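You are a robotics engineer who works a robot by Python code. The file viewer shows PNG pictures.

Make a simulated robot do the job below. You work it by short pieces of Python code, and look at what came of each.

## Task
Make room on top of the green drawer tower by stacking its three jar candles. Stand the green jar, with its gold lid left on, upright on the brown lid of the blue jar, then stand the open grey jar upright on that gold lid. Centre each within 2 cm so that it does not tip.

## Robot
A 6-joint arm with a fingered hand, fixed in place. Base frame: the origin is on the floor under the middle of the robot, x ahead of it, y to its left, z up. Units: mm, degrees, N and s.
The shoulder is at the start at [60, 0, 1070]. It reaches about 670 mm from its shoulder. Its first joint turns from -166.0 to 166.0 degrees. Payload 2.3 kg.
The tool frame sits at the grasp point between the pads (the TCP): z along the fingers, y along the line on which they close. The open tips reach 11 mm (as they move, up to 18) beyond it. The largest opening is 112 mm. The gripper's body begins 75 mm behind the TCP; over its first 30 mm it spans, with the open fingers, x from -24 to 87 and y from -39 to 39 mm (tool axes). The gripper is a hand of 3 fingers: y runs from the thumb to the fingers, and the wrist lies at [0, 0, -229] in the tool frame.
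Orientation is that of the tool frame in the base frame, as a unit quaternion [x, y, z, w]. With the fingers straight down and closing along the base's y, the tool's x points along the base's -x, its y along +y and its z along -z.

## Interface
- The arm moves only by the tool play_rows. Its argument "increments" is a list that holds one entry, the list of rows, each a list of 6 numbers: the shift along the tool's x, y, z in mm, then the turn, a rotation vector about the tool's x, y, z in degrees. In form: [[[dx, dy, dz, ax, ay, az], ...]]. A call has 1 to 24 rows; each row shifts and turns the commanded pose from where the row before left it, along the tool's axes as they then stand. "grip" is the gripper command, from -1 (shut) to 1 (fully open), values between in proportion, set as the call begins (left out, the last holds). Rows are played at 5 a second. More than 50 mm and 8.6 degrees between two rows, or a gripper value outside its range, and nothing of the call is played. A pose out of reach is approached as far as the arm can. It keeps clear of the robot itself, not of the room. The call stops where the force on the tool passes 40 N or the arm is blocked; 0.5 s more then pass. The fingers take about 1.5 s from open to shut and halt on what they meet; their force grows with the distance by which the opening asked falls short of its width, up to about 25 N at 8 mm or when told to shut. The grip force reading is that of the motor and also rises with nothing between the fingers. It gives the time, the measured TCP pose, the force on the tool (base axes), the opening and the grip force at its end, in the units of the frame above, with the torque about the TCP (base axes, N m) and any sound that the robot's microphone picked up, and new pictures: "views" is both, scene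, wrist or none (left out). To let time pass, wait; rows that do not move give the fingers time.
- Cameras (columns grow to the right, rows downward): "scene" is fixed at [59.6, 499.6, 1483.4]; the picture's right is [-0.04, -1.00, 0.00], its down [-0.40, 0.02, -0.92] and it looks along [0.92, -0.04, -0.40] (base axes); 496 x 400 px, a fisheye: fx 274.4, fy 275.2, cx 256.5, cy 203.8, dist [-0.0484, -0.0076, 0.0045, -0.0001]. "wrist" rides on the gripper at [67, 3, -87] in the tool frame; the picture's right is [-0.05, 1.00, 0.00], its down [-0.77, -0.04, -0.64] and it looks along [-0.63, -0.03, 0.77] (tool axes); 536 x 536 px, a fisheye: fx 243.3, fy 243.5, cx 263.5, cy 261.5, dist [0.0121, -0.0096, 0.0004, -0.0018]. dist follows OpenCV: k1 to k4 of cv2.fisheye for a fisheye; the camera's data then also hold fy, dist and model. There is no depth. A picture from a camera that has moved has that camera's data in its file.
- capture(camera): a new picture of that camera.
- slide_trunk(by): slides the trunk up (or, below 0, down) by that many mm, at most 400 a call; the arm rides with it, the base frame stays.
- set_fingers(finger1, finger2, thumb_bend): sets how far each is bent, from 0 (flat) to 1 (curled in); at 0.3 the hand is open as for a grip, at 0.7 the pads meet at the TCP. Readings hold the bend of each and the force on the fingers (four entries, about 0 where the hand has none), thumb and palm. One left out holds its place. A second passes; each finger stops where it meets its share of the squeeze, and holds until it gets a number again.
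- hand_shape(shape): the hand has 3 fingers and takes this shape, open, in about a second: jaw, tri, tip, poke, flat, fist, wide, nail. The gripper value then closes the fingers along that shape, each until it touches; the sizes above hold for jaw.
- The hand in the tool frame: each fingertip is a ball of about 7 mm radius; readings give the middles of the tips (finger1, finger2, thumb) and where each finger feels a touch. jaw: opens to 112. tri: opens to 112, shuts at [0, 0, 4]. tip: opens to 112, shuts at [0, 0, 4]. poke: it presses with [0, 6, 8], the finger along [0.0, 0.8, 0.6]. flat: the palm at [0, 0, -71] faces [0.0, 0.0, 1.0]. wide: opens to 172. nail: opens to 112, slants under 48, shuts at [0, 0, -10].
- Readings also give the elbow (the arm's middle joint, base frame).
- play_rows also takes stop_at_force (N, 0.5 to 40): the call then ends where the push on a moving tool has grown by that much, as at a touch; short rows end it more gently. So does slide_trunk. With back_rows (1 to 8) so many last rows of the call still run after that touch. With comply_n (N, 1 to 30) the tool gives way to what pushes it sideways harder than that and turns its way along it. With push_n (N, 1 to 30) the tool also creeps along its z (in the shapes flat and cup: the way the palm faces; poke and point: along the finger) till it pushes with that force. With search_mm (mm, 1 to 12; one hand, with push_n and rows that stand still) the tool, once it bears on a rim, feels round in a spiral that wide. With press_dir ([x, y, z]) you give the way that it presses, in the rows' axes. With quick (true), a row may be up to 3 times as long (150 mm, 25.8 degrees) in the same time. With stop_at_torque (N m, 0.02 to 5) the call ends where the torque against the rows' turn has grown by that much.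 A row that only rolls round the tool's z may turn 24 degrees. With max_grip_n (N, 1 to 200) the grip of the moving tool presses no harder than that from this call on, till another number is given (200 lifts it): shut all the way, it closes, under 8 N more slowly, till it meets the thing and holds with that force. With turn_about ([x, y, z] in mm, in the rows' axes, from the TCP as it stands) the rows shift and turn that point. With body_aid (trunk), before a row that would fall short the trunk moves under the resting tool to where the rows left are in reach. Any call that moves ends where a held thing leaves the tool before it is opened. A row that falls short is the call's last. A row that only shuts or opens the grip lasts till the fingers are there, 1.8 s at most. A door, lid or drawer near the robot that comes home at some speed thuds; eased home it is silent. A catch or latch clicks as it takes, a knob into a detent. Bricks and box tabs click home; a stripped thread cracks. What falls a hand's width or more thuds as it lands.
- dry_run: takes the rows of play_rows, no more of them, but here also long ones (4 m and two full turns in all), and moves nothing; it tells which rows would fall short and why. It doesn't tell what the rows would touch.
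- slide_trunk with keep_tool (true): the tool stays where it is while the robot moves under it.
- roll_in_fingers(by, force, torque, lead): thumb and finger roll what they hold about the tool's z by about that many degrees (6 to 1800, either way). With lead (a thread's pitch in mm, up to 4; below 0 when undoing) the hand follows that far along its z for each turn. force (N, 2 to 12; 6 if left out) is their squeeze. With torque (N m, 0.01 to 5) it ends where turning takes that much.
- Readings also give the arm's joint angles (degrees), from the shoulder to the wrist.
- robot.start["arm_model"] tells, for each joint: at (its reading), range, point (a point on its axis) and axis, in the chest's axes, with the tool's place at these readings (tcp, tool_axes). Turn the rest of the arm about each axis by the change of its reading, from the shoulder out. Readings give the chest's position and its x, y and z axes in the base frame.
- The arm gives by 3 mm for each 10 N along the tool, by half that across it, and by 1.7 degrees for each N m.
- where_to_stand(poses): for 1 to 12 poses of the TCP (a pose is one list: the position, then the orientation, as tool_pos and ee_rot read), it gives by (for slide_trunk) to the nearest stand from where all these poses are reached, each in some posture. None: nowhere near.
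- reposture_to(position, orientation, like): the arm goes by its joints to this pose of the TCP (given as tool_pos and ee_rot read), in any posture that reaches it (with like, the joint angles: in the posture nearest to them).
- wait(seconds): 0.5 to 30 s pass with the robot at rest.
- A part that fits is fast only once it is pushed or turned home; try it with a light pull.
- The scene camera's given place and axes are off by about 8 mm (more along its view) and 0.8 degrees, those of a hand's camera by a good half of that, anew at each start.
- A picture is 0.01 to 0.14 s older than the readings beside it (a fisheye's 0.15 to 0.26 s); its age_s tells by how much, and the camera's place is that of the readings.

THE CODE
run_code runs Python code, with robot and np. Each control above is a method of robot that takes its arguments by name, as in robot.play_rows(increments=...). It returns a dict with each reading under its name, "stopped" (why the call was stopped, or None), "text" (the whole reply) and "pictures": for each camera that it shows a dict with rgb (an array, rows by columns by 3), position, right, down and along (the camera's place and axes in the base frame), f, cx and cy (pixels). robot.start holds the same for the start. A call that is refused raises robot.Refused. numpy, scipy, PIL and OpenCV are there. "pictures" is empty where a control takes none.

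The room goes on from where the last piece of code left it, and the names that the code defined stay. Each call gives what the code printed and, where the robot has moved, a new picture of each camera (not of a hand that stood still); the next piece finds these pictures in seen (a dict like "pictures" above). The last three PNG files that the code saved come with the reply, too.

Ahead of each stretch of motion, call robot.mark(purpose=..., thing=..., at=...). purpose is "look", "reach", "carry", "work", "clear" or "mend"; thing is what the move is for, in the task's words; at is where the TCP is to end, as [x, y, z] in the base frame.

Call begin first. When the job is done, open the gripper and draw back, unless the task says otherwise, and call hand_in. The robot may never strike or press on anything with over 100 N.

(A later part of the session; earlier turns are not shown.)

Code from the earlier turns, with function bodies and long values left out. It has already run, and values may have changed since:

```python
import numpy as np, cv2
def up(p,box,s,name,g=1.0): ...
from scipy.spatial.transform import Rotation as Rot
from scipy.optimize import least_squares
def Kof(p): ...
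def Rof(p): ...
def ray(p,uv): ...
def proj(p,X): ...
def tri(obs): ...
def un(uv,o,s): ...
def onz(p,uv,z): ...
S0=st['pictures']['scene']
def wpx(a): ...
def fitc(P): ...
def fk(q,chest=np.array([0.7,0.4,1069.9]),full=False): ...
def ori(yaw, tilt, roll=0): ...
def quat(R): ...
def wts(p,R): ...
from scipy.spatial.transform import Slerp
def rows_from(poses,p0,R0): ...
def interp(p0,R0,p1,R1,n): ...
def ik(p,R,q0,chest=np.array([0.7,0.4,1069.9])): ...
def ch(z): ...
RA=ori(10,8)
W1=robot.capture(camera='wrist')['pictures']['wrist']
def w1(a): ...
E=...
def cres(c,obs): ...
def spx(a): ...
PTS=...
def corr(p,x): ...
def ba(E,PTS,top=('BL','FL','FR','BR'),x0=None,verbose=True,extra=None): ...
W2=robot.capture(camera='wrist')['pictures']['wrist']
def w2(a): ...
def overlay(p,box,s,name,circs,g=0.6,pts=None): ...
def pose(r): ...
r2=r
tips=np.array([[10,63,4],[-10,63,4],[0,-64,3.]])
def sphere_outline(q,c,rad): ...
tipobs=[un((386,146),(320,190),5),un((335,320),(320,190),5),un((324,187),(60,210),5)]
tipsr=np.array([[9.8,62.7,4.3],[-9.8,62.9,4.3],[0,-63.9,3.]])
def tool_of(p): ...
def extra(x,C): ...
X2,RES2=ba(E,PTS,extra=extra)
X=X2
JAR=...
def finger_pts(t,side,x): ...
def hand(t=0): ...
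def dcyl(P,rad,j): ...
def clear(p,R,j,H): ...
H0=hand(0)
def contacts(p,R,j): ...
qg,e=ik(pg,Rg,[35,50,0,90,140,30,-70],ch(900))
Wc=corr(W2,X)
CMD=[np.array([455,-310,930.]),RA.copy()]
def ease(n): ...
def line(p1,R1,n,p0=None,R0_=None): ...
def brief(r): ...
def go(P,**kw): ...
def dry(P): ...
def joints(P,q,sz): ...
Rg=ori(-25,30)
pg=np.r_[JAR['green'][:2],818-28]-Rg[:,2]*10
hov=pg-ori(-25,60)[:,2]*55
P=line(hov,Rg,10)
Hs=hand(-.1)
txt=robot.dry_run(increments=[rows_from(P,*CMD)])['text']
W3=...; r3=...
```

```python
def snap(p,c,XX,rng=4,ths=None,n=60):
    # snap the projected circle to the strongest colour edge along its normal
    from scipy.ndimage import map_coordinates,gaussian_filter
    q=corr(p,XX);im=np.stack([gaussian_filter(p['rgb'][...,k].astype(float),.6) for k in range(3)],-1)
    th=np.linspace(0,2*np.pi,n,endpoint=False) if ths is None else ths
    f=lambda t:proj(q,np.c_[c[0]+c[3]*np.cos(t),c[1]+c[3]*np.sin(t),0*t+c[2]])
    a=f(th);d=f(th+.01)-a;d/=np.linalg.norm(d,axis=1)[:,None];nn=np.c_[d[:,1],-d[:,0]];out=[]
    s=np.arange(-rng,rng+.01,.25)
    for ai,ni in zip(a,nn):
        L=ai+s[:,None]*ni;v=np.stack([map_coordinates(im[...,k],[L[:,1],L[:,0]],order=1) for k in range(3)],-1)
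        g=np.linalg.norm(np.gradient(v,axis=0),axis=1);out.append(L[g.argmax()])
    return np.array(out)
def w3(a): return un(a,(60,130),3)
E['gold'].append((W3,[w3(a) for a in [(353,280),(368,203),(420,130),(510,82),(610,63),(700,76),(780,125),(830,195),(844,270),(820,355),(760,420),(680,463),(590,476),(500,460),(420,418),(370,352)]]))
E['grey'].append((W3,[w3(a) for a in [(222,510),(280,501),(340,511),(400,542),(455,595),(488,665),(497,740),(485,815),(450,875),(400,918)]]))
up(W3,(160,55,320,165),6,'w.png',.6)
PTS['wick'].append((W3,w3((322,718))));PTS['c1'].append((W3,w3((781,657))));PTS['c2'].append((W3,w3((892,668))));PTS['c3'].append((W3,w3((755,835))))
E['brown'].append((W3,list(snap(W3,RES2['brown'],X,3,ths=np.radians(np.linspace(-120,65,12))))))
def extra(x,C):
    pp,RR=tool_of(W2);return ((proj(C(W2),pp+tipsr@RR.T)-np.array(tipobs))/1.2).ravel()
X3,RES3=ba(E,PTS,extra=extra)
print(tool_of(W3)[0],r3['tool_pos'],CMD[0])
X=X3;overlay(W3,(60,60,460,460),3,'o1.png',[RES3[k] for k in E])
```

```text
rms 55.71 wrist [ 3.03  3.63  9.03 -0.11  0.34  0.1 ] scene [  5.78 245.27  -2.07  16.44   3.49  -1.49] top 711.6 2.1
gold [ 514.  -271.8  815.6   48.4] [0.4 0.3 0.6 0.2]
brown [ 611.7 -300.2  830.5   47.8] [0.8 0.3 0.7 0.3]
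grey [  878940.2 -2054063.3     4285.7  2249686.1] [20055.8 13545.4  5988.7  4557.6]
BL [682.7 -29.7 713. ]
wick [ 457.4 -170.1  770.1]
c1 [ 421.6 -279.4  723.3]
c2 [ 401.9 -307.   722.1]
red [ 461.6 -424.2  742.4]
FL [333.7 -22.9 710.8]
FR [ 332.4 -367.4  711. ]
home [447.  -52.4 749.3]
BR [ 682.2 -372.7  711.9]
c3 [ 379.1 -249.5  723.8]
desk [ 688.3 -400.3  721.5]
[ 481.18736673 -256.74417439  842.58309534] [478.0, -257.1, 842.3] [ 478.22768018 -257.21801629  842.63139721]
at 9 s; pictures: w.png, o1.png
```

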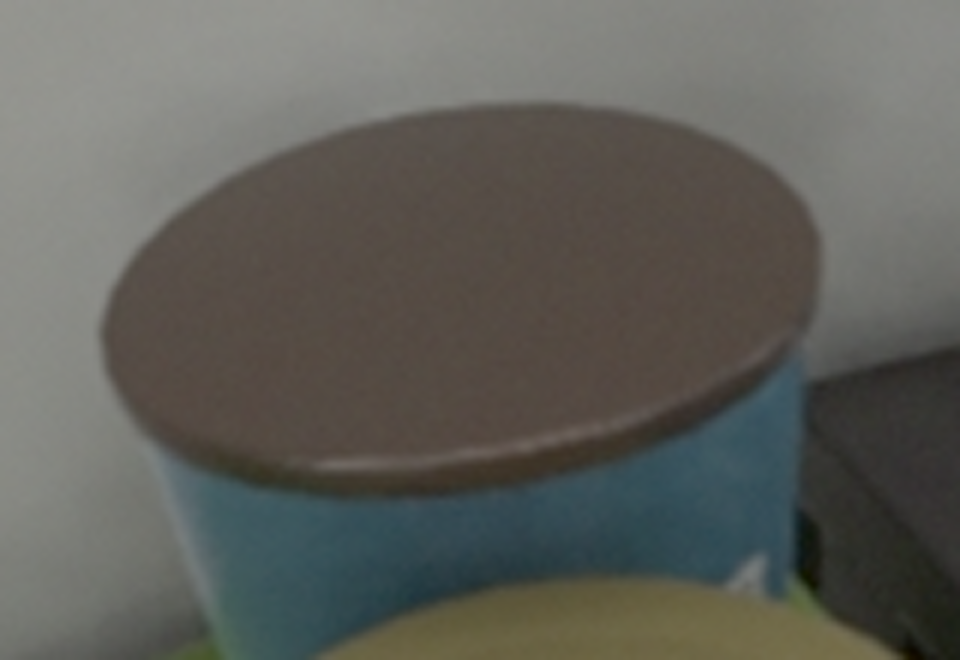

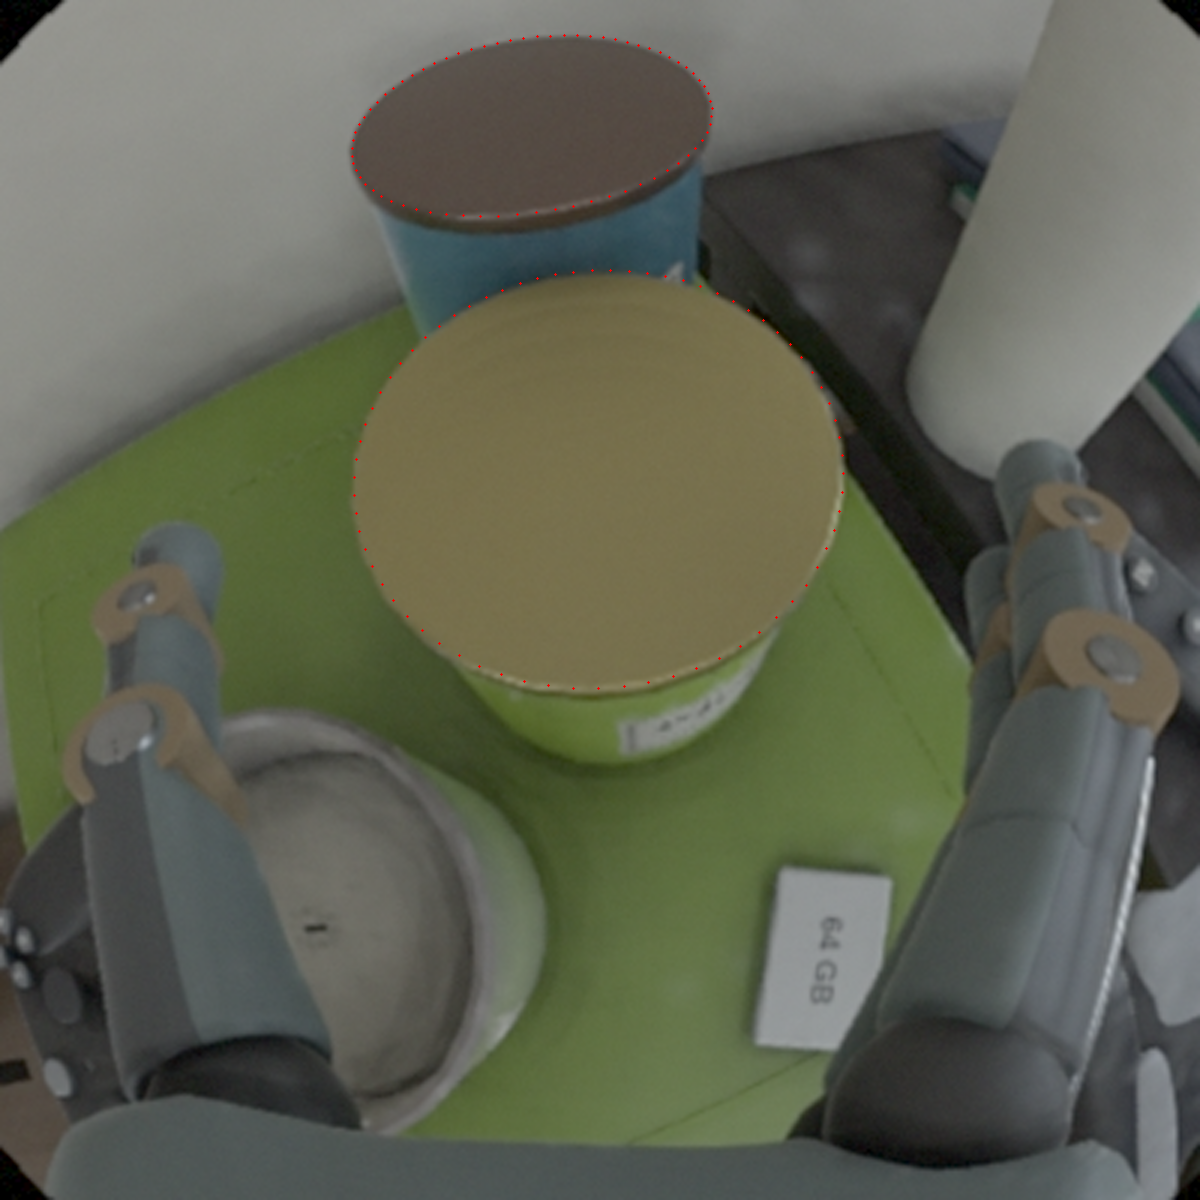

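```python
import inspect
_ls=least_squares
def least_squares(fun,x0,*a,**k):
    if fun is cres:
        key=[kk for kk in E if E[kk] is k['args'][0]]
        if key and key[0] in RES2:
            class S: x=RES2[key[0]]
            return S
    return _ls(fun,x0,*a,**k)
X3,RES3=ba(E,PTS,extra=extra);X=X3
off=tool_of(W3)[0]-CMD[0];print('offset cam-derived minus commanded',off, np.degrees(Rot.from_matrix(CMD[1].T@tool_of(W3)[1]).as_rotvec()))
for k,n in (('gold','green'),('grey','grey'),('brown','blue')):
    JAR[n]=RES3[k]-np.r_[off,0];print(n,JAR[n].round(1))
overlay(W3,(60,60,460,460),3,'o1.png',[RES3[k] for k in E])
for h,zc in((28,10),(30,10),(31,10)):
    pg=np.r_[JAR['green'][:2],JAR['green'][2]-h]-Rg[:,2]*zc
    print(h,pg.round(1),{k:round(v,1) for k,v in clear(pg,Rg,JAR['grey'],hand(-.05)).items()},{k:round(v,1) for k,v in clear(pg,Rg,JAR['green'],hand(-.05)).items()})
    contacts(pg,Rg,JAR['green']-[0,0,0,.7])
```

```text
rms 0.83 wrist [ 3.66  4.19  9.08  0.07  0.2  -0.27] scene [-1.02 -0.78 -3.2   0.14  0.12 -0.3 ] top 711.9 1.7
gold [ 514.  -271.9  815.5   48.5] [0.4 0.3 0.6 0.2]
brown [ 613.4 -299.9  829.8   48.2] [0.8 0.3 0.6 0.3]
grey [ 456.9 -171.4  796.1   46.7] [0.4 0.5 0.7 0.3]
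BL [682.1 -28.3 712.2]
wick [ 456.2 -172.5  774.2]
c1 [ 421.8 -280.5  724.5]
c2 [ 402.4 -308.   723.6]
red [ 462.3 -425.3  743.8]
FL [332.1 -26.5 711.4]
FR [ 331.9 -372.6  712. ]
home [441.7 -54.3 756.2]
BR [ 684.  -372.3  712.1]
c3 [ 379.3 -250.8  723.7]
desk [ 691.3 -400.1  720.8]
offset cam-derived minus commanded [ 2.95968655  0.4738419  -0.04830187] [0.27568499 0.1329942  0.03363113]
green [ 511.1 -272.4  815.6   48.5]
grey [ 453.9 -171.8  796.1   46.7]
blue [ 610.4 -300.4  829.8   48.2]
28 [ 503.2 -268.7  792.6] {'th': np.float64(7.5), 'f1': np.float64(54.9), 'f2': np.float64(43.7), 'body': np.float64(13.2)} {'th': np.float64(6.3), 'f1': np.float64(4.0), 'f2': np.float64(8.8), 'body': np.float64(25.0)}
   th t0.15 toolz 1 below top 23 angle behind 8   f1 t0.12 toolz -22 below top 2 angle behind 23   f2 t0.16 toolz 7 below top 35 angle behind 8
30 [ 503.2 -268.7  790.6] {'th': np.float64(5.8), 'f1': np.float64(53.7), 'f2': np.float64(42.8), 'body': np.float64(11.2)} {'th': np.float64(6.3), 'f1': np.float64(3.9), 'f2': np.float64(8.8), 'body': np.float64(24.0)}
   th t0.15 toolz 1 below top 25 angle behind 8   f1 t0.12 toolz -22 below top 4 angle behind 23   f2 t0.16 toolz 7 below top 37 angle behind 8
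31 [ 503.2 -268.7  789.6] {'th': np.float64(4.9), 'f1': np.float64(53.0), 'f2': np.float64(42.4), 'body': np.float64(10.2)} {'th': np.float64(6.3), 'f1': np.float64(3.8), 'f2': np.float64(8.8), 'body': np.float64(23.6)}
   th t0.15 toolz 1 below top 26 angle behind 8   f1 t0.12 toolz -22 below top 5 angle behind 23   f2 t0.16 toolz 7 below top 38 angle behind 8
at 9 s; pictures: o1.png
```

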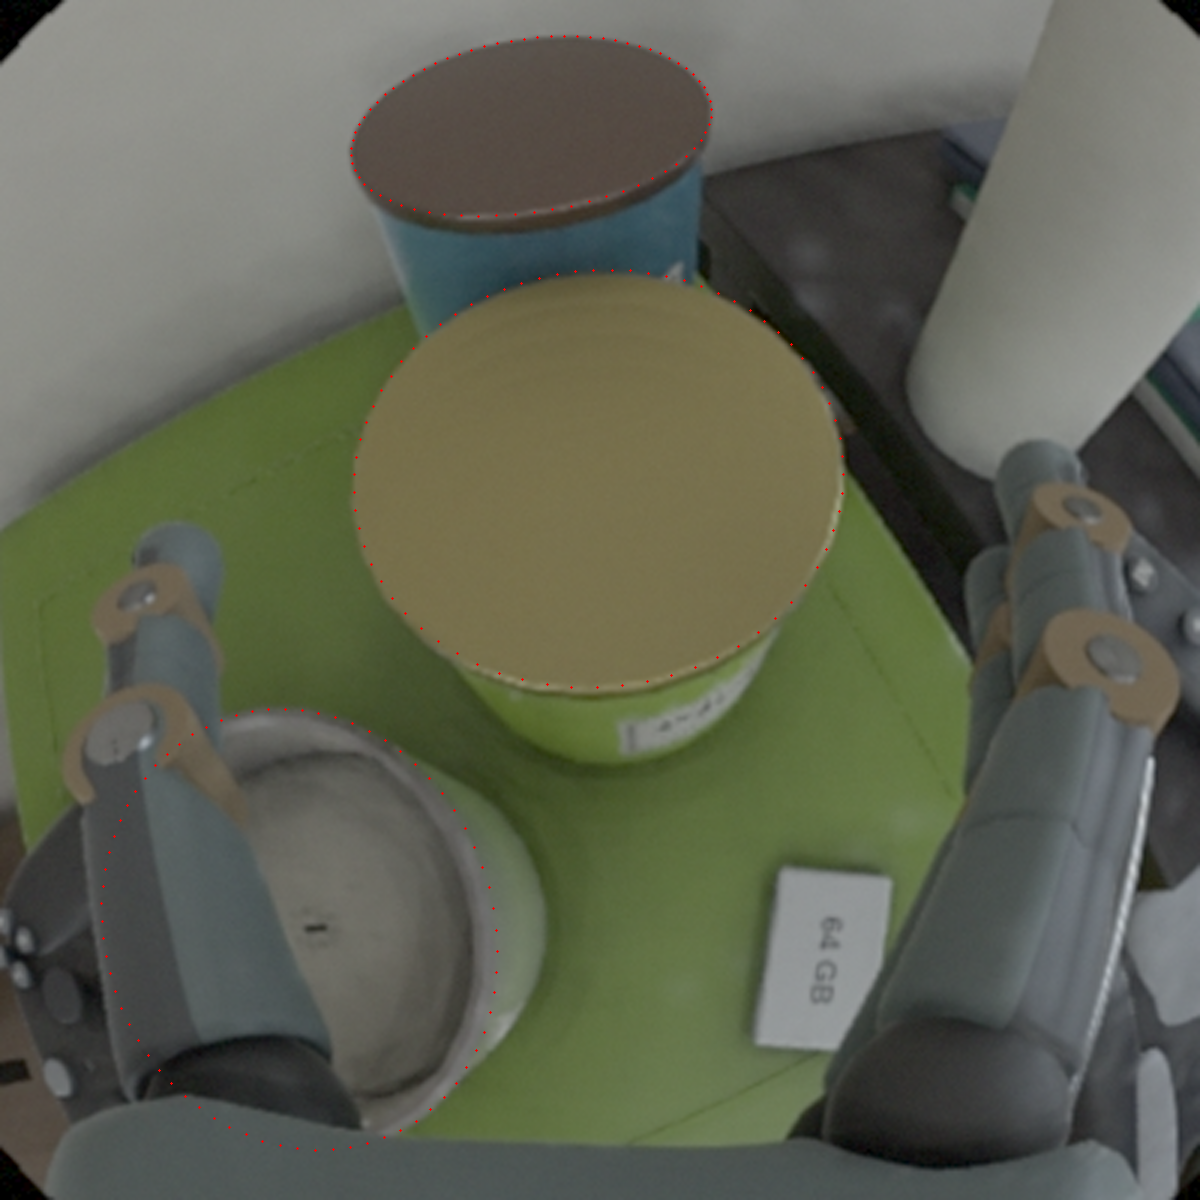

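```python
Rg=ori(-25,28.5);pg=np.r_[JAR['green'][:2],JAR['green'][2]-29]-Rg[:,2]*9
P=line(pg,Rg,8);Hs=hand(-.05)
print(pg,[[round(min(clear(p,R,JAR[k],Hs).values()),1) for p,R in P] for k in('green','grey')])
robot.mark(purpose="reach",thing="green jar",at=pg.round().tolist())
r4=go(P,stop_at_force=4)
W4=robot.capture(camera='wrist')['pictures']['wrist']
overlay(W4,(60,60,460,460),3,'o1.png',[RES3[k] for k in E])
```

```text
[ 503.89698688 -269.01024916  790.85124171] [[np.float64(23.1), np.float64(19.5), np.float64(16.1), np.float64(12.9), np.float64(10.2), np.float64(7.6), np.float64(5.0), np.float64(3.8)], [np.float64(37.3), np.float64(33.2), np.float64(28.5), np.float64(21.5), np.float64(16.0), np.float64(11.3), np.float64(7.6), np.float64(5.4)]]
stop None | pos [ 503.8 -269.6  789.5] yaw -24.5 tilt 28.6 roll -0.3 F [-0.6, 0.0, -0.4] M [0.01, 0.01, 0.0] w 118.0 ff 0.1 [0.0, 0.0, 0.0, 0.1, 0.0, 0.0] q [35.2, 41.2, 0.0, 102.9, 151.1, 30.8, -83.7] chest [-0.6, -0.6, 901.2]
at 12 s; pictures: scene, wrist, o1.png
```

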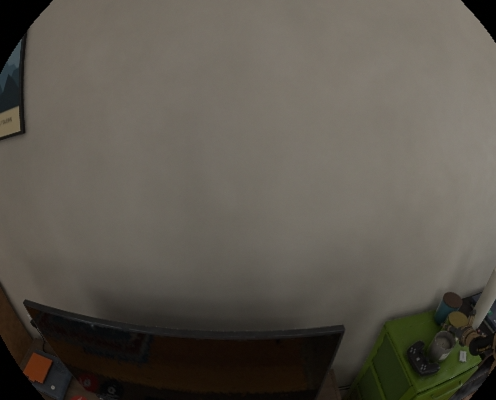

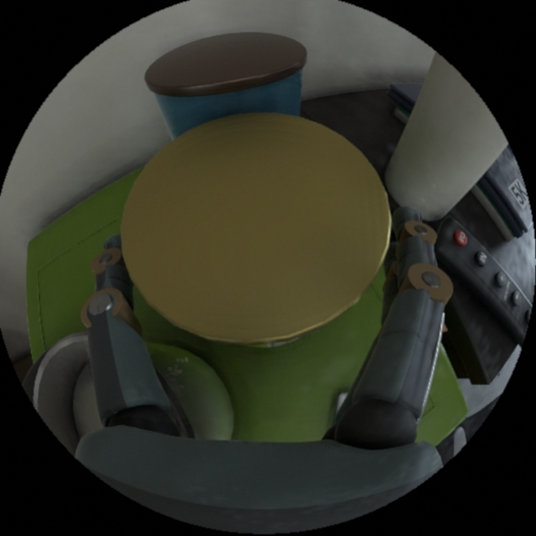

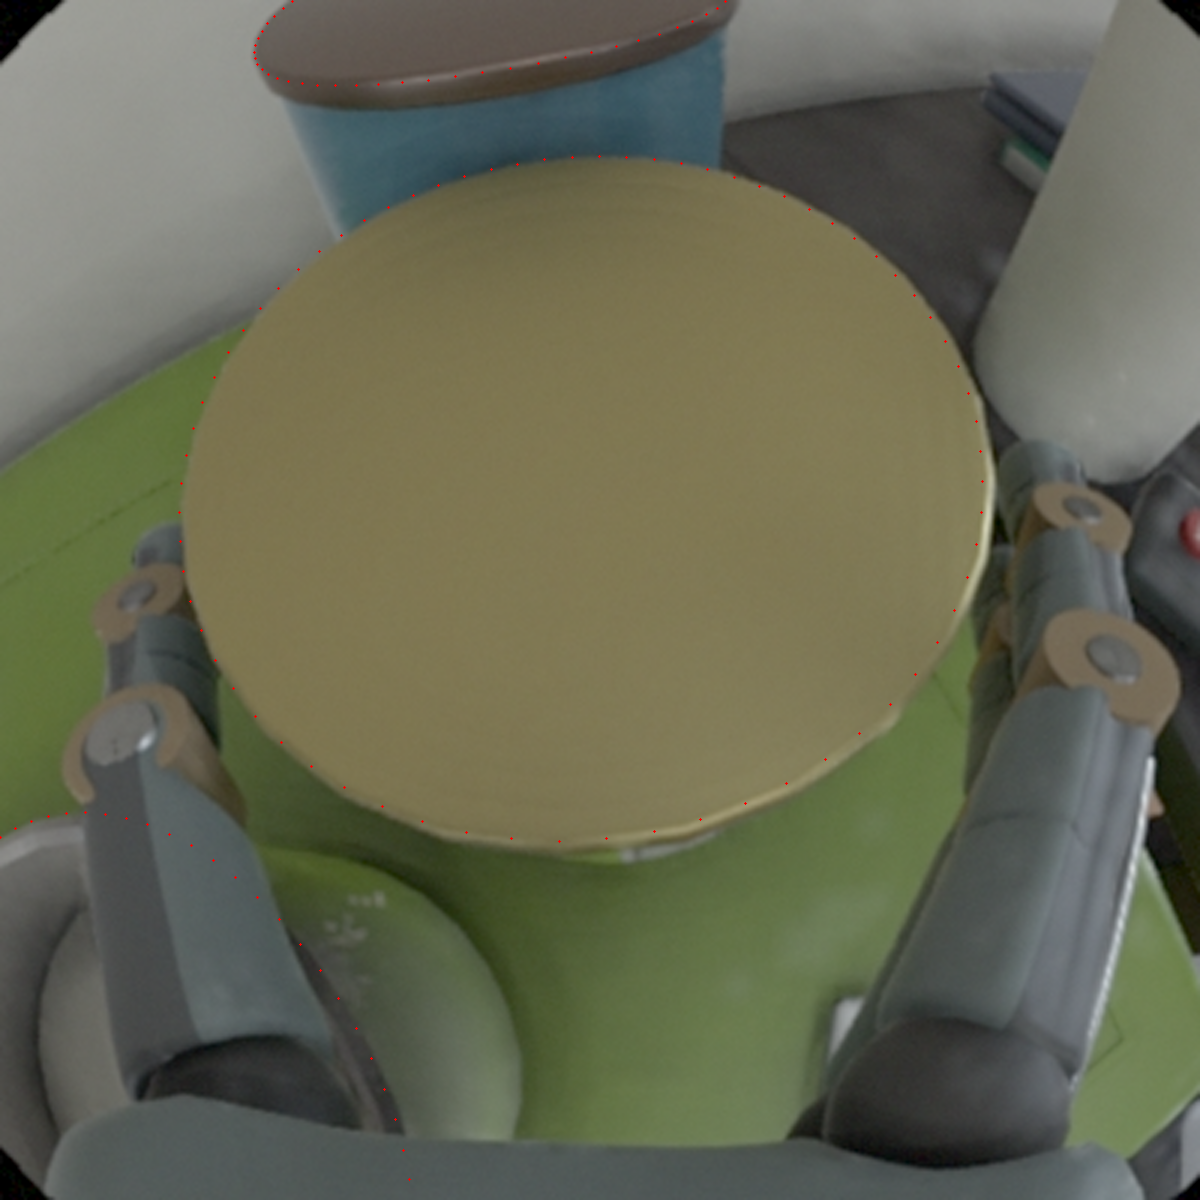

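```python
robot.mark(purpose="reach",thing="green jar",at=pg.round().tolist())
r5=go([tuple(CMD)],grip=-1);print(r5['text'])
W5=robot.capture(camera='wrist')['pictures']['wrist']
overlay(W5,(60,60,460,460),3,'o1.png',[RES3[k] for k in E])
```

```text
stop None | pos [ 504.5 -269.   791.1] yaw -24.5 tilt 28.6 roll -0.3 F [-0.4, 0.1, -0.6] M [0.03, -0.04, 0.01] w 90.3 ff 25.2 [6.8, 6.6, 0.1, 0.0, 12.8, 0.0] q [35.3, 41.1, 0.0, 103.0, 151.0, 30.9, -83.6] chest [-0.9, -0.6, 901.2]
clock: 13.3
tool_pos: [504.5, -269.0, 791.1]
ee_rot: [0.84, -0.185, 0.499, 0.107]
wrist_force: [-0.4, 0.1, -0.6]
mean force: [-0.3, -0.12, -0.17]
moment: [0.03, -0.04, 0.01]
width: 90.3
finger_force: 25.2
shape: jaw
bend: [0.39, 0.39, 0.38]
finger forces: [6.8, 6.6, 0.1, 0.0, 12.8, 0.0]
fingertips: [[10.0, 51.0, 5.0], [-10.2, 50.0, 4.9], [0.1, -51.1, 3.7]]
touch: [[10.0, 45.7, 5.2], [-9.4, 46.0, 6.2], [1.1, -47.5, 5.9]]
joint angles: [35.3, 41.1, 0.0, 103.0, 151.0, 30.9, -83.6]
elbow: [198.9, -101.9, 1052.8]
joints allow a turn about the tool's z of: [250.0, -90.0]
trunk travel left (down, up): [-255.0, 335.0]
chest position: [-0.9, -0.6, 901.2]
chest axes: [[1.0, 0.0, 0.0006], [0.0, 1.0, -0.0005], [-0.0006, 0.0005, 1.0]]
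at 13 s; pictures: scene, wrist, o1.png
```

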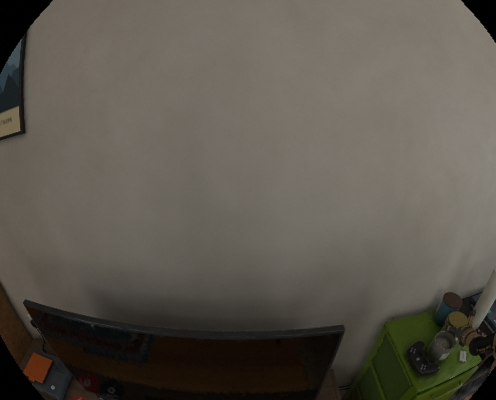

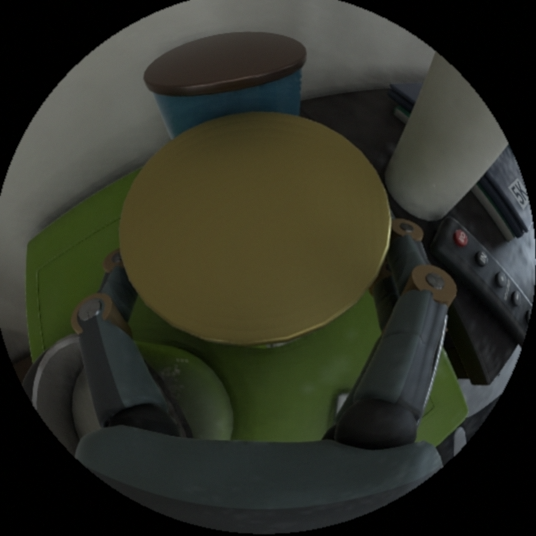

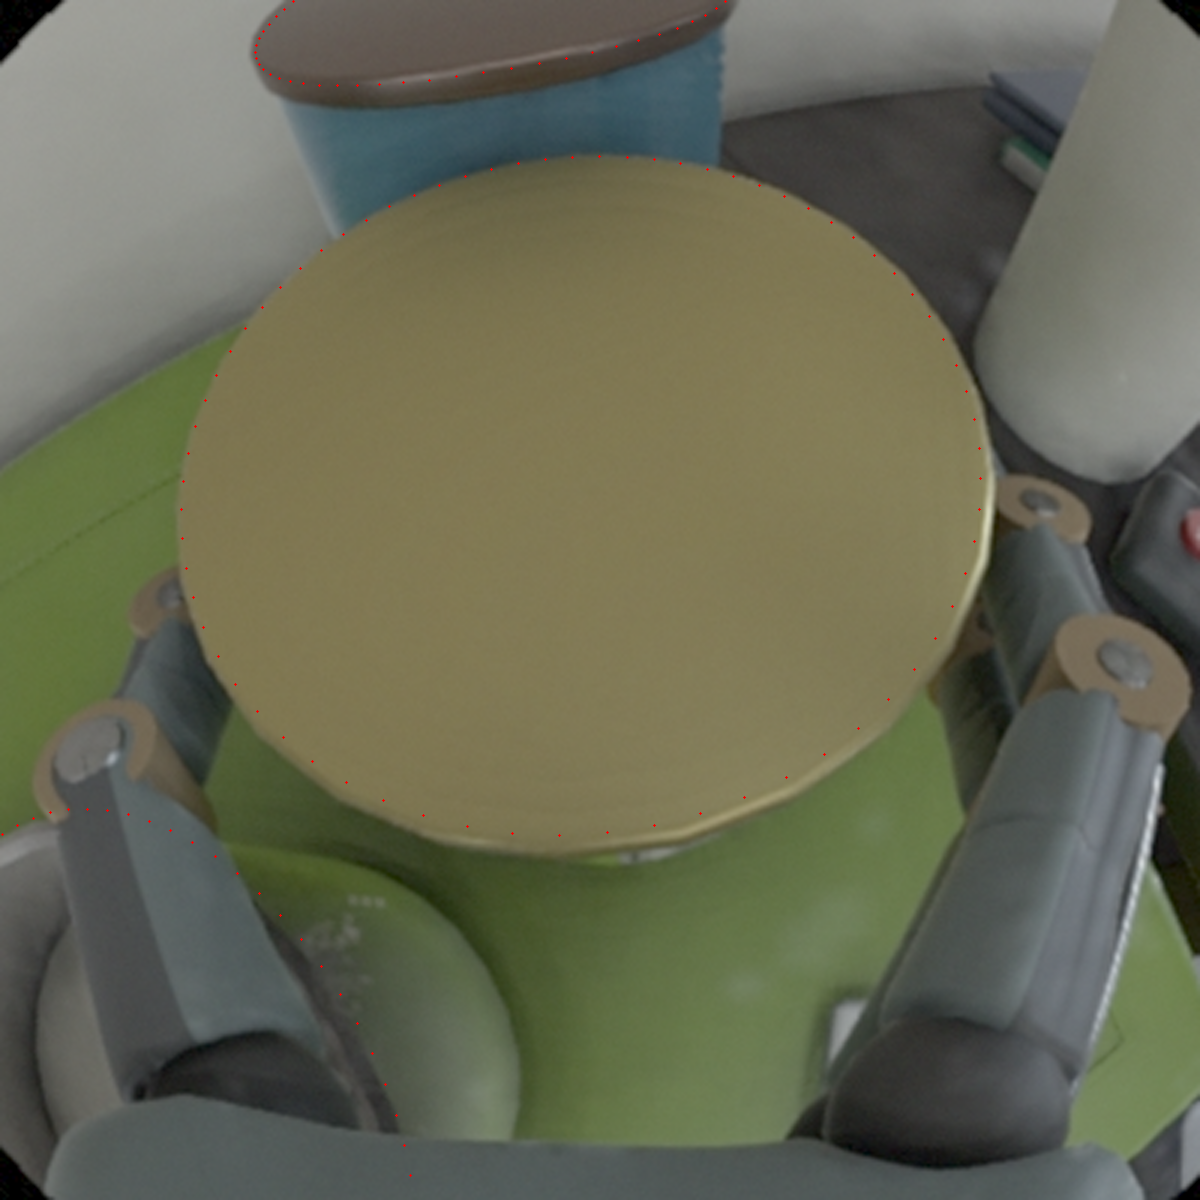

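```python
robot.mark(purpose="carry",thing="green jar",at=[603,-297,909])
r6=go(line(CMD[0]+[-5,0,25],Rg,5));print(r6['text'])
W6=robot.capture(camera='wrist')['pictures']['wrist']
a=np.hstack([W5['rgb'][60:400,90:430],W6['rgb'][60:400,90:430]]);up(a,(0,0,680,340),2,'w.png',.6)
```

```text
stop None | pos [ 499.3 -268.9  816.4] yaw -25.1 tilt 28.7 roll 0.2 F [-0.9, -1.4, -4.2] M [0.02, 0.08, 0.02] w 77.7 ff 24.9 [10.9, 10.3, 0.1, 0.0, 20.9, 0.0] q [35.6, 35.8, 0.0, 104.5, 148.8, 26.7, -79.5] chest [-0.4, -0.3, 901.1]
clock: 14.7
tool_pos: [499.3, -268.9, 816.4]
ee_rot: [0.84, -0.185, 0.497, 0.112]
wrist_force: [-0.9, -1.4, -4.2]
moment: [0.02, 0.08, 0.02]
width: 77.7
finger_force: 24.9
shape: jaw
bend: [0.42, 0.43, 0.45]
finger forces: [10.9, 10.3, 0.1, 0.0, 20.9, 0.0]
fingertips: [[9.6, 46.6, 5.3], [-9.0, 43.7, 5.3], [0.3, -47.3, 4.0]]
touch: [[10.9, 42.3, 6.0], [-8.7, 40.2, 6.0], [0.4, -42.4, 5.7]]
joint angles: [35.6, 35.8, 0.0, 104.5, 148.8, 26.7, -79.5]
elbow: [189.9, -93.0, 1070.0]
joints allow a turn about the tool's z of: [250.0, -90.0]
trunk travel left (down, up): [-255.0, 335.0]
chest position: [-0.4, -0.3, 901.1]
chest axes: [[1.0, 0.0, -0.0001], [0.0, 1.0, -0.0002], [0.0001, 0.0002, 1.0]]
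at 15 s; pictures: scene, wrist, w.png
```

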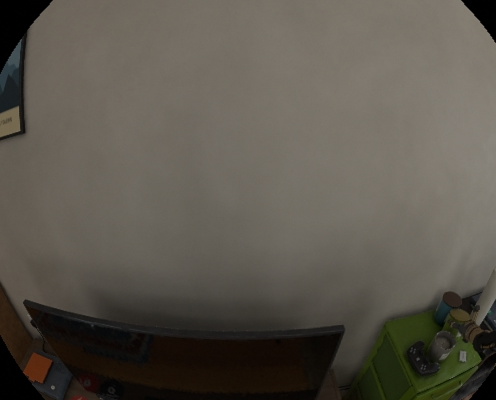

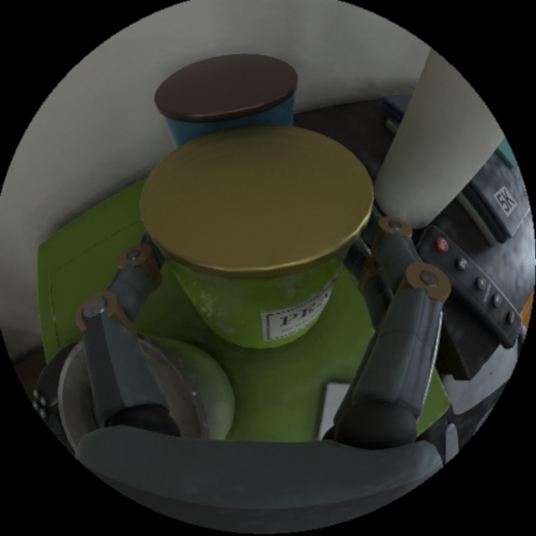

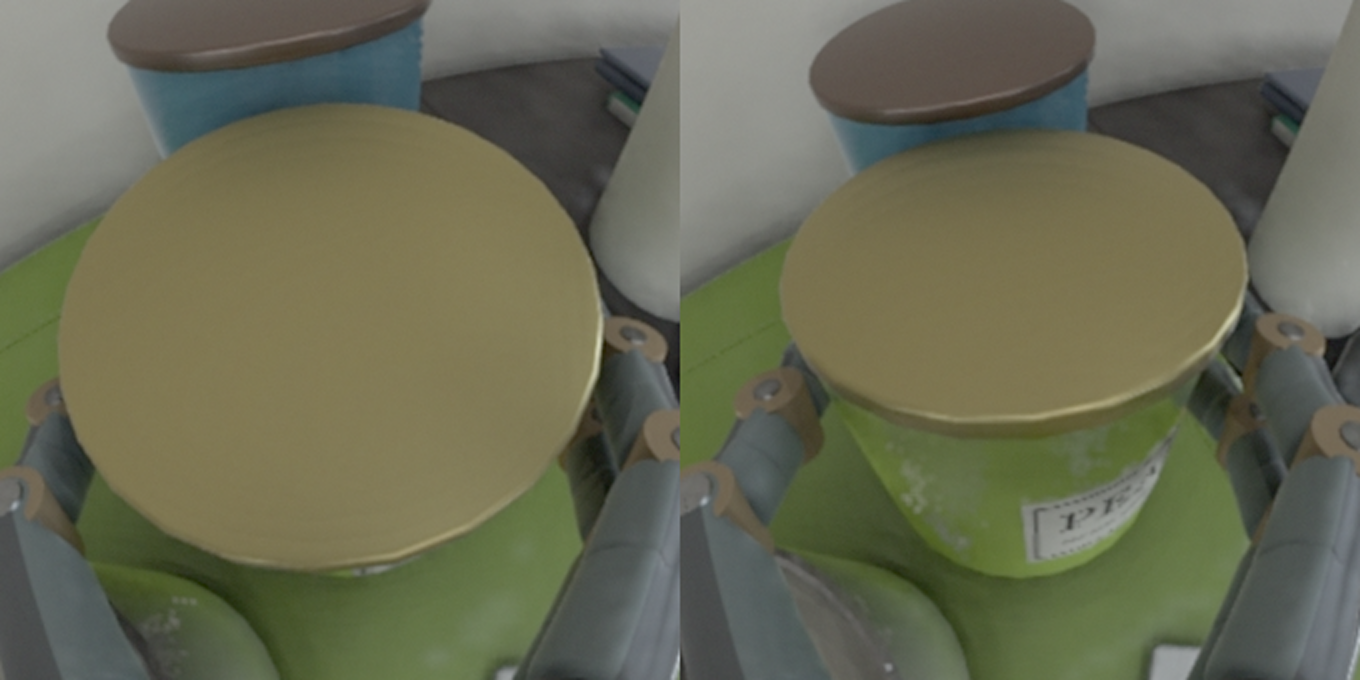

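```python
def circ3(c,n,r,N=181):
    n=np.array(n)/np.linalg.norm(n);a=np.cross([0,1.,0],n);a/=np.linalg.norm(a);b=np.cross(n,a);th=np.linspace(0,2*np.pi,N)
    return np.array(c)+r*(np.outer(np.cos(th),a)+np.outer(np.sin(th),b))
def sdist(cur,uvs):
    a=cur[:-1];d=cur[1:]-a;uvs=np.array(uvs);w=uvs[:,None]-a[None];t=np.clip((w*d).sum(2)/(d*d).sum(1),0,1)
    dd=np.linalg.norm(w-t[...,None]*d,axis=2);j=dd.argmin(1);n=np.arange(len(uvs))
    return (w[n,j,0]*d[j,1]-w[n,j,1]*d[j,0])/np.linalg.norm(d[j],axis=1)
def fit3(p,uvs,c0,r,free=True):
    q=corr(p,X)
    f=lambda x:np.r_[sdist(proj(q,circ3(x[:3],[x[3],x[4],1],r)),uvs),(0 if free else 1e3)*x[3:]]
    s=_ls(f,np.r_[c0[:3],0,0],loss='soft_l1');print('c',s.x[:3].round(1),'lean x,y deg',np.degrees(s.x[3:]).round(1),'rms',np.sqrt((s.fun**2).mean()).round(2));return s.x
g5=[un(a,(90,60),2) for a in [(59,345),(85,245),(160,160),(250,115),(340,103),(440,120),(530,175),(590,260),(600,330),(572,430),(500,505),(410,552),(320,564),(220,548),(130,495),(78,425)]]
g6=[un((a[0]-680,a[1]),(90,60),2) for a in [(781,285),(800,220),(860,170),(940,138),(1020,128),(1110,140),(1190,180),(1238,235),(1245,280),(1222,335),(1160,383),(1080,410),(1000,417),(910,405),(835,368),(795,325)]]
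f5=fit3(W5,g5,RES3['gold'],48.5);f6=fit3(W6,g6,RES3['gold']+[10,0,10,0],48.5)
b6=[un((a[0]-680,a[1]),(90,60),2) for a in [(811,75),(830,38),(880,10),(1070,8),(1094,38),(1075,68),(1010,95),(920,111),(850,106)]]
fit3(W6,b6,RES3['brown'],48.2,False)
print(tool_of(W5)[0],tool_of(W6)[0])
n6=np.array([f6[3],f6[4],1]);n6/=np.linalg.norm(n6)
overlay(W6,(90,30,430,400),3,'o1.png',[RES3['brown'],RES3['grey']],pts=np.vstack([circ3(f6[:3],n6,48.5,40),circ3(f6[:3]-n6*100,n6,44,40)]))
S6=robot.capture(camera='scene')['pictures']['scene']
up(np.hstack([S0['rgb'][280:380,406:496],S6['rgb'][280:380,406:496]]),(0,0,180,100),7,'s.png',.6)
```

```text
c [ 512.6 -272.5  816.4] lean x,y deg [-0.7 -0.9] rms 0.38
c [ 523.7 -280.4  831.3] lean x,y deg [10.8 -7.6] rms 0.54
c [ 615.6 -299.6  832. ] lean x,y deg [-0. -0.] rms 0.77
[ 506.12828884 -268.8477055   790.59791007] [ 500.24460868 -267.69673234  815.40435387]
at 15 s; pictures: o1.png, s.png
```

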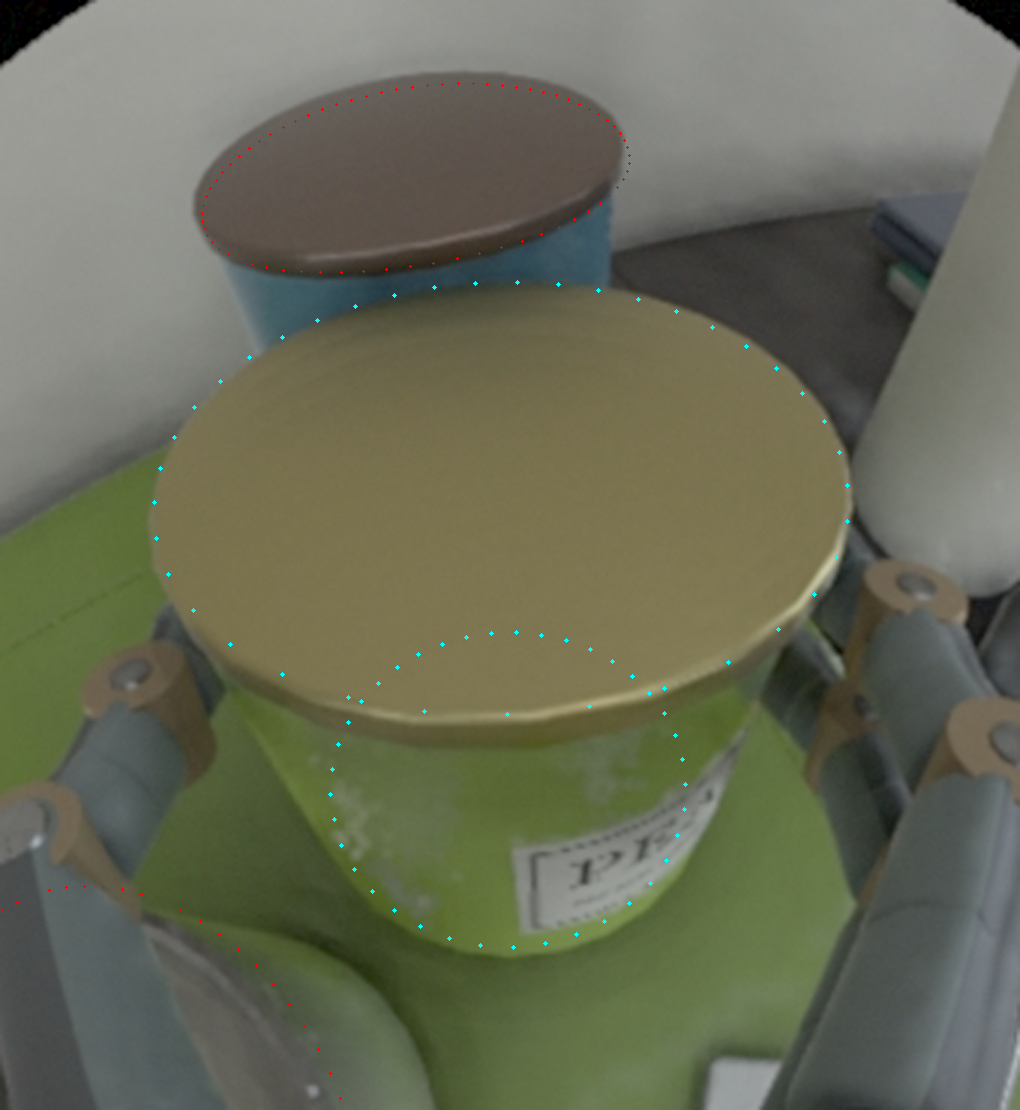

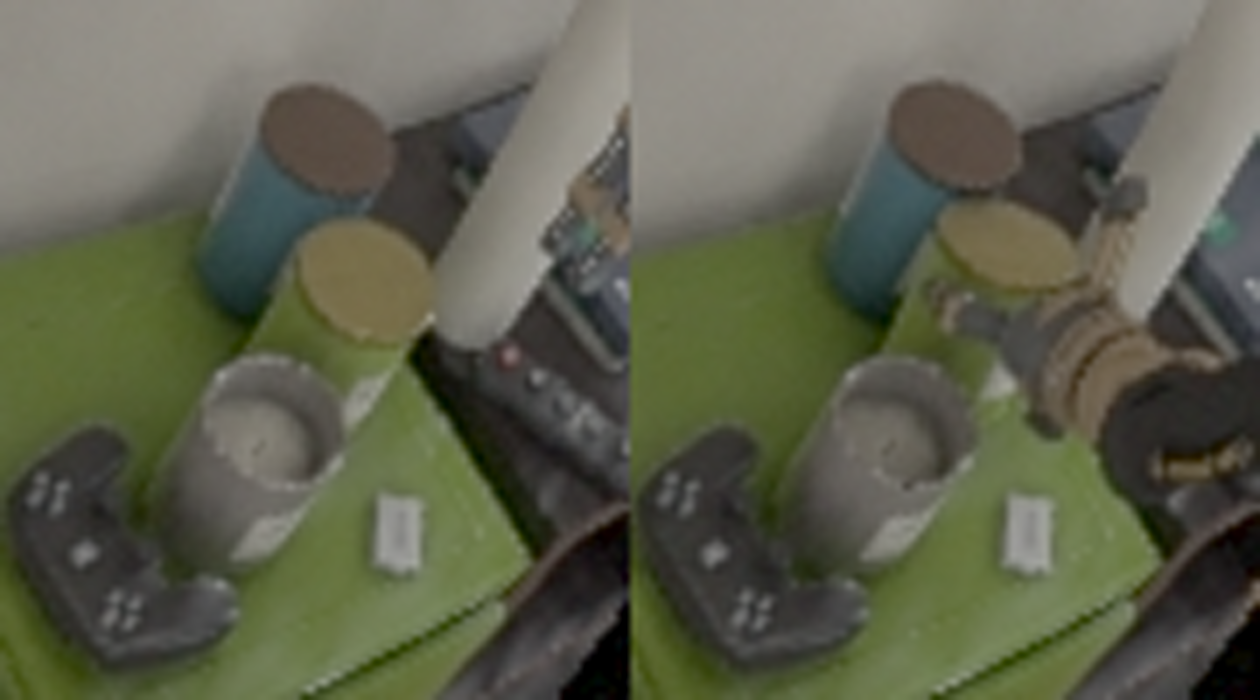

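```python
pc6,Rc6=tool_of(W6);off6=pc6-CMD[0]
lid=f6[:3]-off6;bot=lid-n6*104
print('lid',lid.round(1),'bot',bot.round(1))
JAR['blue']=np.array([613,-300.,830.5,48.3])
pS,RS=CMD[0].copy(),CMD[1].copy()
P=[];tgt=np.array([487,-300,bot[2]-2])
for t in ease(12):
    sx=1-(1-t)**3;sy=t**1.3
    b=bot+(tgt-bot)*np.array([sx,sy,t]);Rz=Rot.from_euler('z',22*t,degrees=True).as_matrix()
    p=b+Rz@(pS-bot);R=Rz@RS;l=b+Rz@(lid-bot);P.append((p,R))
    print(p.round(1),'lid-blue gap %.1f'%(np.hypot(*(l[:2]-JAR['blue'][:2]))-96.8),'bot-grey gap %.1f'%(np.hypot(*(b[:2]-JAR['grey'][:2]))-93.5),'hand-grey %.1f'%min(clear(p,R,JAR['grey'],hand(0)).values()))
txt=robot.dry_run(increments=[rows_from(P,*CMD)])['text'];print(txt)
if txt.startswith('every'):
    robot.mark(purpose="mend",thing="green jar",at=P[-1][0].round().tolist())
    r7=go(P,stop_at_force=5);print(r7['fingertips'],r7.get('touch'))
    W7=robot.capture(camera='wrist')['pictures']['wrist']
    up(W7,(90,60,430,400),3,'w.png',.6)
```

```text
lid [ 522.4 -281.7  831.7] bot [ 503.3 -268.2  730.4]
[ 496.9 -269.6  815.8] lid-blue gap -2.7 bot-grey gap 14.4 hand-grey 24.1
[ 494.2 -270.9  815.6] lid-blue gap -0.5 bot-grey gap 14.3 hand-grey 22.7
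[ 491.3 -273.   815.5] lid-blue gap 1.8 bot-grey gap 14.9 hand-grey 21.4
[ 488.6 -275.7  815.3] lid-blue gap 3.8 bot-grey gap 16.3 hand-grey 20.5
[ 486.4 -279.   815.1] lid-blue gap 5.4 bot-grey gap 18.4 hand-grey 20.2
[ 484.8 -282.8  814.9] lid-blue gap 6.3 bot-grey gap 21.3 hand-grey 20.4
[ 483.8 -286.7  814.6] lid-blue gap 6.8 bot-grey gap 24.6 hand-grey 21.1
[ 483.3 -290.7  814.4] lid-blue gap 6.9 bot-grey gap 28.1 hand-grey 22.4
[ 483.1 -294.6  814.2] lid-blue gap 6.8 bot-grey gap 31.6 hand-grey 23.6
[ 483.1 -297.9  814.1] lid-blue gap 6.7 bot-grey gap 34.7 hand-grey 24.9
[ 483.1 -300.6  813.9] lid-blue gap 6.7 bot-grey gap 37.2 hand-grey 26.0
[ 483.2 -302.4  813.9] lid-blue gap 6.6 bot-grey gap 38.9 hand-grey 26.9
every row is in reach
fingertips at the last pose, as now bent (base frame): [[490.0, -349.0, 820.0], [480.0, -346.0, 803.0], [489.0, -256.0, 812.0]]
stop None | pos [ 483.8 -301.4  814.4] yaw -2.9 tilt 28.5 roll 0.2 F [-0.4, -0.9, -4.4] M [-0.02, 0.05, -0.03] w 76.9 ff 25.0 [10.7, 10.3, 0.1, 0.1, 20.4, 0.0] q [52.6, 46.3, 0.0, 84.1, 77.5, 48.9, -42.8] chest [-0.5, -0.7, 901.1]
[[10.1, 45.4, 5.3], [-9.0, 43.7, 5.3], [0.1, -46.4, 3.8]] [[9.7, 41.3, 5.5], [-9.1, 40.1, 5.6], [-0.4, -41.6, 6.4]]
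at 18 s; pictures: scene, wrist, w.png
```

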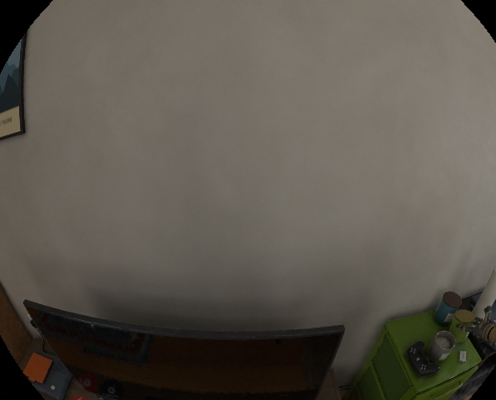

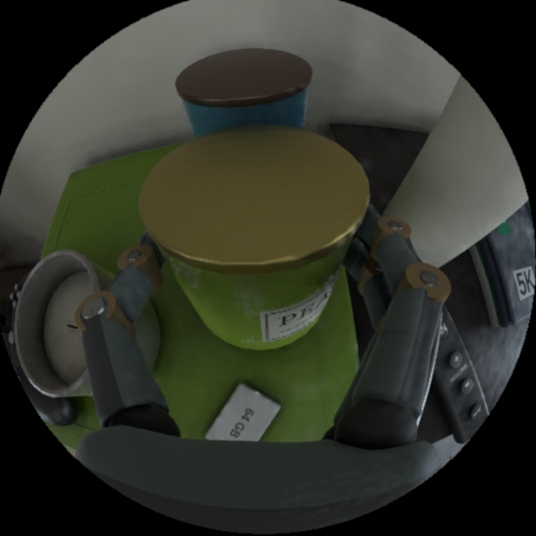

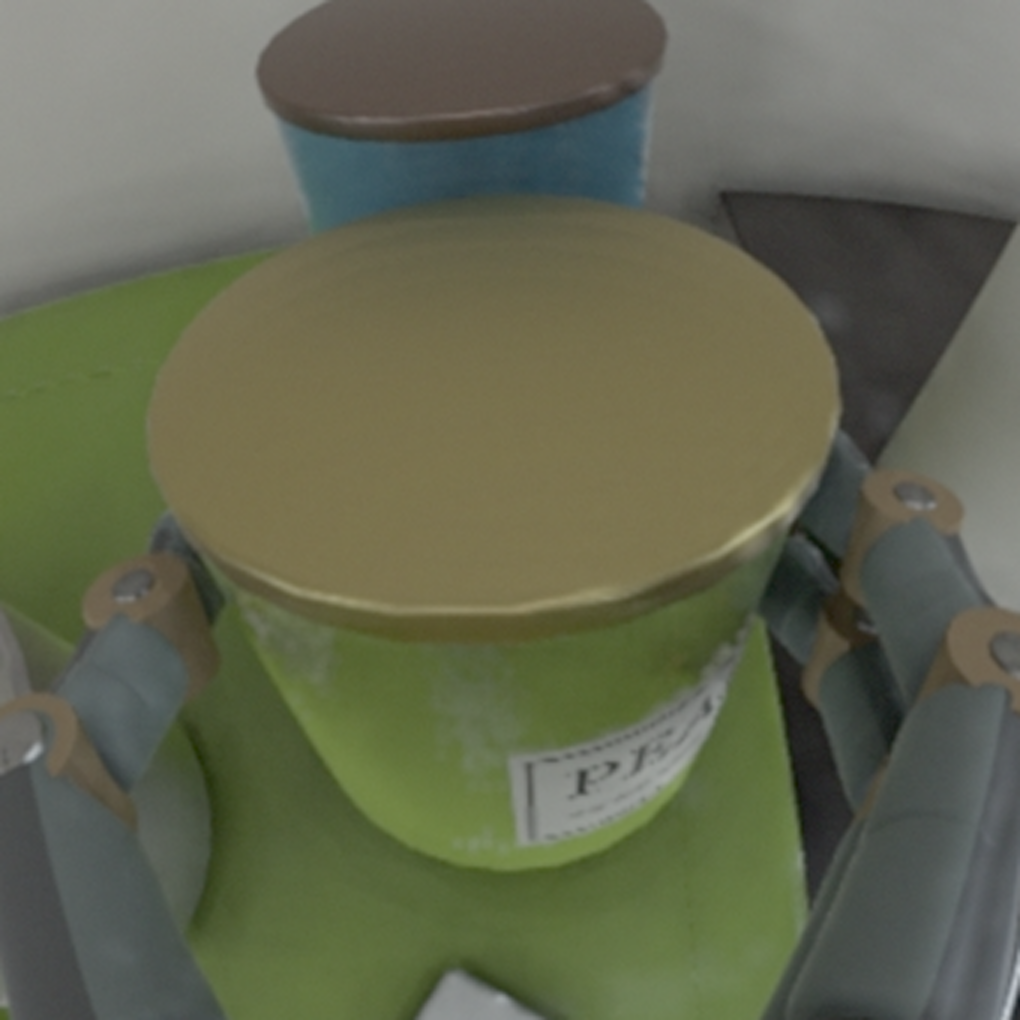

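```python
g7=[un(a,(90,60),3) for a in [(148,425),(170,355),(250,270),(370,215),(510,196),(640,207),(750,256),(820,325),(840,400),(815,470),(740,545),(620,592),(480,610),(350,597),(240,553),(170,490)]]
f7=fit3(W7,g7,np.r_[510,-305,830],48.5)
off7=tool_of(W7)[0]-CMD[0];print(off7)
n7=np.array([f7[3],f7[4],1]);n7/=np.linalg.norm(n7);lid=f7[:3]-off7;bot=lid-104*n7
hd=np.r_[n7[:2]/np.linalg.norm(n7[:2]),0];dn=hd-n7*(hd@n7);dn/=np.linalg.norm(dn);edge=bot+42*dn
print('edge',edge.round(1))
ang=np.arccos(n7[2]);ax=np.cross(n7,[0,0,1.]);ax/=np.linalg.norm(ax)
drop=edge[2]-712.0
pS,RS=CMD[0].copy(),CMD[1].copy()
P=[]
for k in range(1,4): P.append((pS-[0,0,drop*k/3],RS))
for t in ease(9):
    Q=Rot.from_rotvec(ax*ang*t).as_matrix();P.append((edge-[0,0,drop]+Q@(pS-edge),Q@RS))
Cg=edge-[0,0,drop]+Q@(bot-edge);print('centre',Cg.round(1),'drop',drop,[round(min(clear(p,R,JAR['grey'],hand(-.05)).values()),1) for p,R in P],P[-1][0])
txt=robot.dry_run(increments=[rows_from(P,*CMD)])['text'];print(txt)
if txt.startswith('every') and 2<drop<10:
    robot.mark(purpose="mend",thing="green jar",at=P[-1][0].round().tolist())
    r8=go(P,stop_at_force=9);print(r8['fingertips'],r8.get('touch'))
    W8=robot.capture(camera='wrist')['pictures']['wrist']
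    up(W8,(90,60,430,400),3,'w.png',.6)
```

```text
c [ 512.3 -303.9  830.8] lean x,y deg [13.6 -1.7] rms 0.54
[1.48506922 0.40159492 1.20270846]
edge [ 527.4 -306.4  718.6]
centre [ 485.7 -301.1  712. ] drop 6.64314968269116 [np.float64(23.5), np.float64(22.6), np.float64(21.8), np.float64(20.8), np.float64(19.3), np.float64(17.5), np.float64(15.6), np.float64(13.9), np.float64(12.5), np.float64(11.5), np.float64(10.7), np.float64(10.3)] [ 462.42594165 -299.81004614  794.28764618]
every row is in reach
fingertips at the last pose, as now bent (base frame): [[467.0, -345.0, 804.0], [462.0, -344.0, 784.0], [469.0, -254.0, 793.0]]
stop None | pos [ 461.3 -300.   795. ] yaw -3.4 tilt 15.2 roll 1.1 F [0.4, -0.1, -4.0] M [0.0, 0.03, -0.01] w 76.4 ff 24.5 [10.7, 10.1, 0.0, 0.1, 20.8, 0.0] q [57.7, 52.4, 0.0, 94.8, 94.3, 68.3, -78.7] chest [-0.7, -0.7, 901.1]
[[10.1, 45.4, 5.3], [-9.0, 43.7, 5.3], [0.1, -46.4, 3.8]] [[9.8, 40.8, 5.7], [-8.6, 39.6, 5.9], [0.2, -41.6, 6.0]]
at 21 s; pictures: scene, wrist, w.png
```

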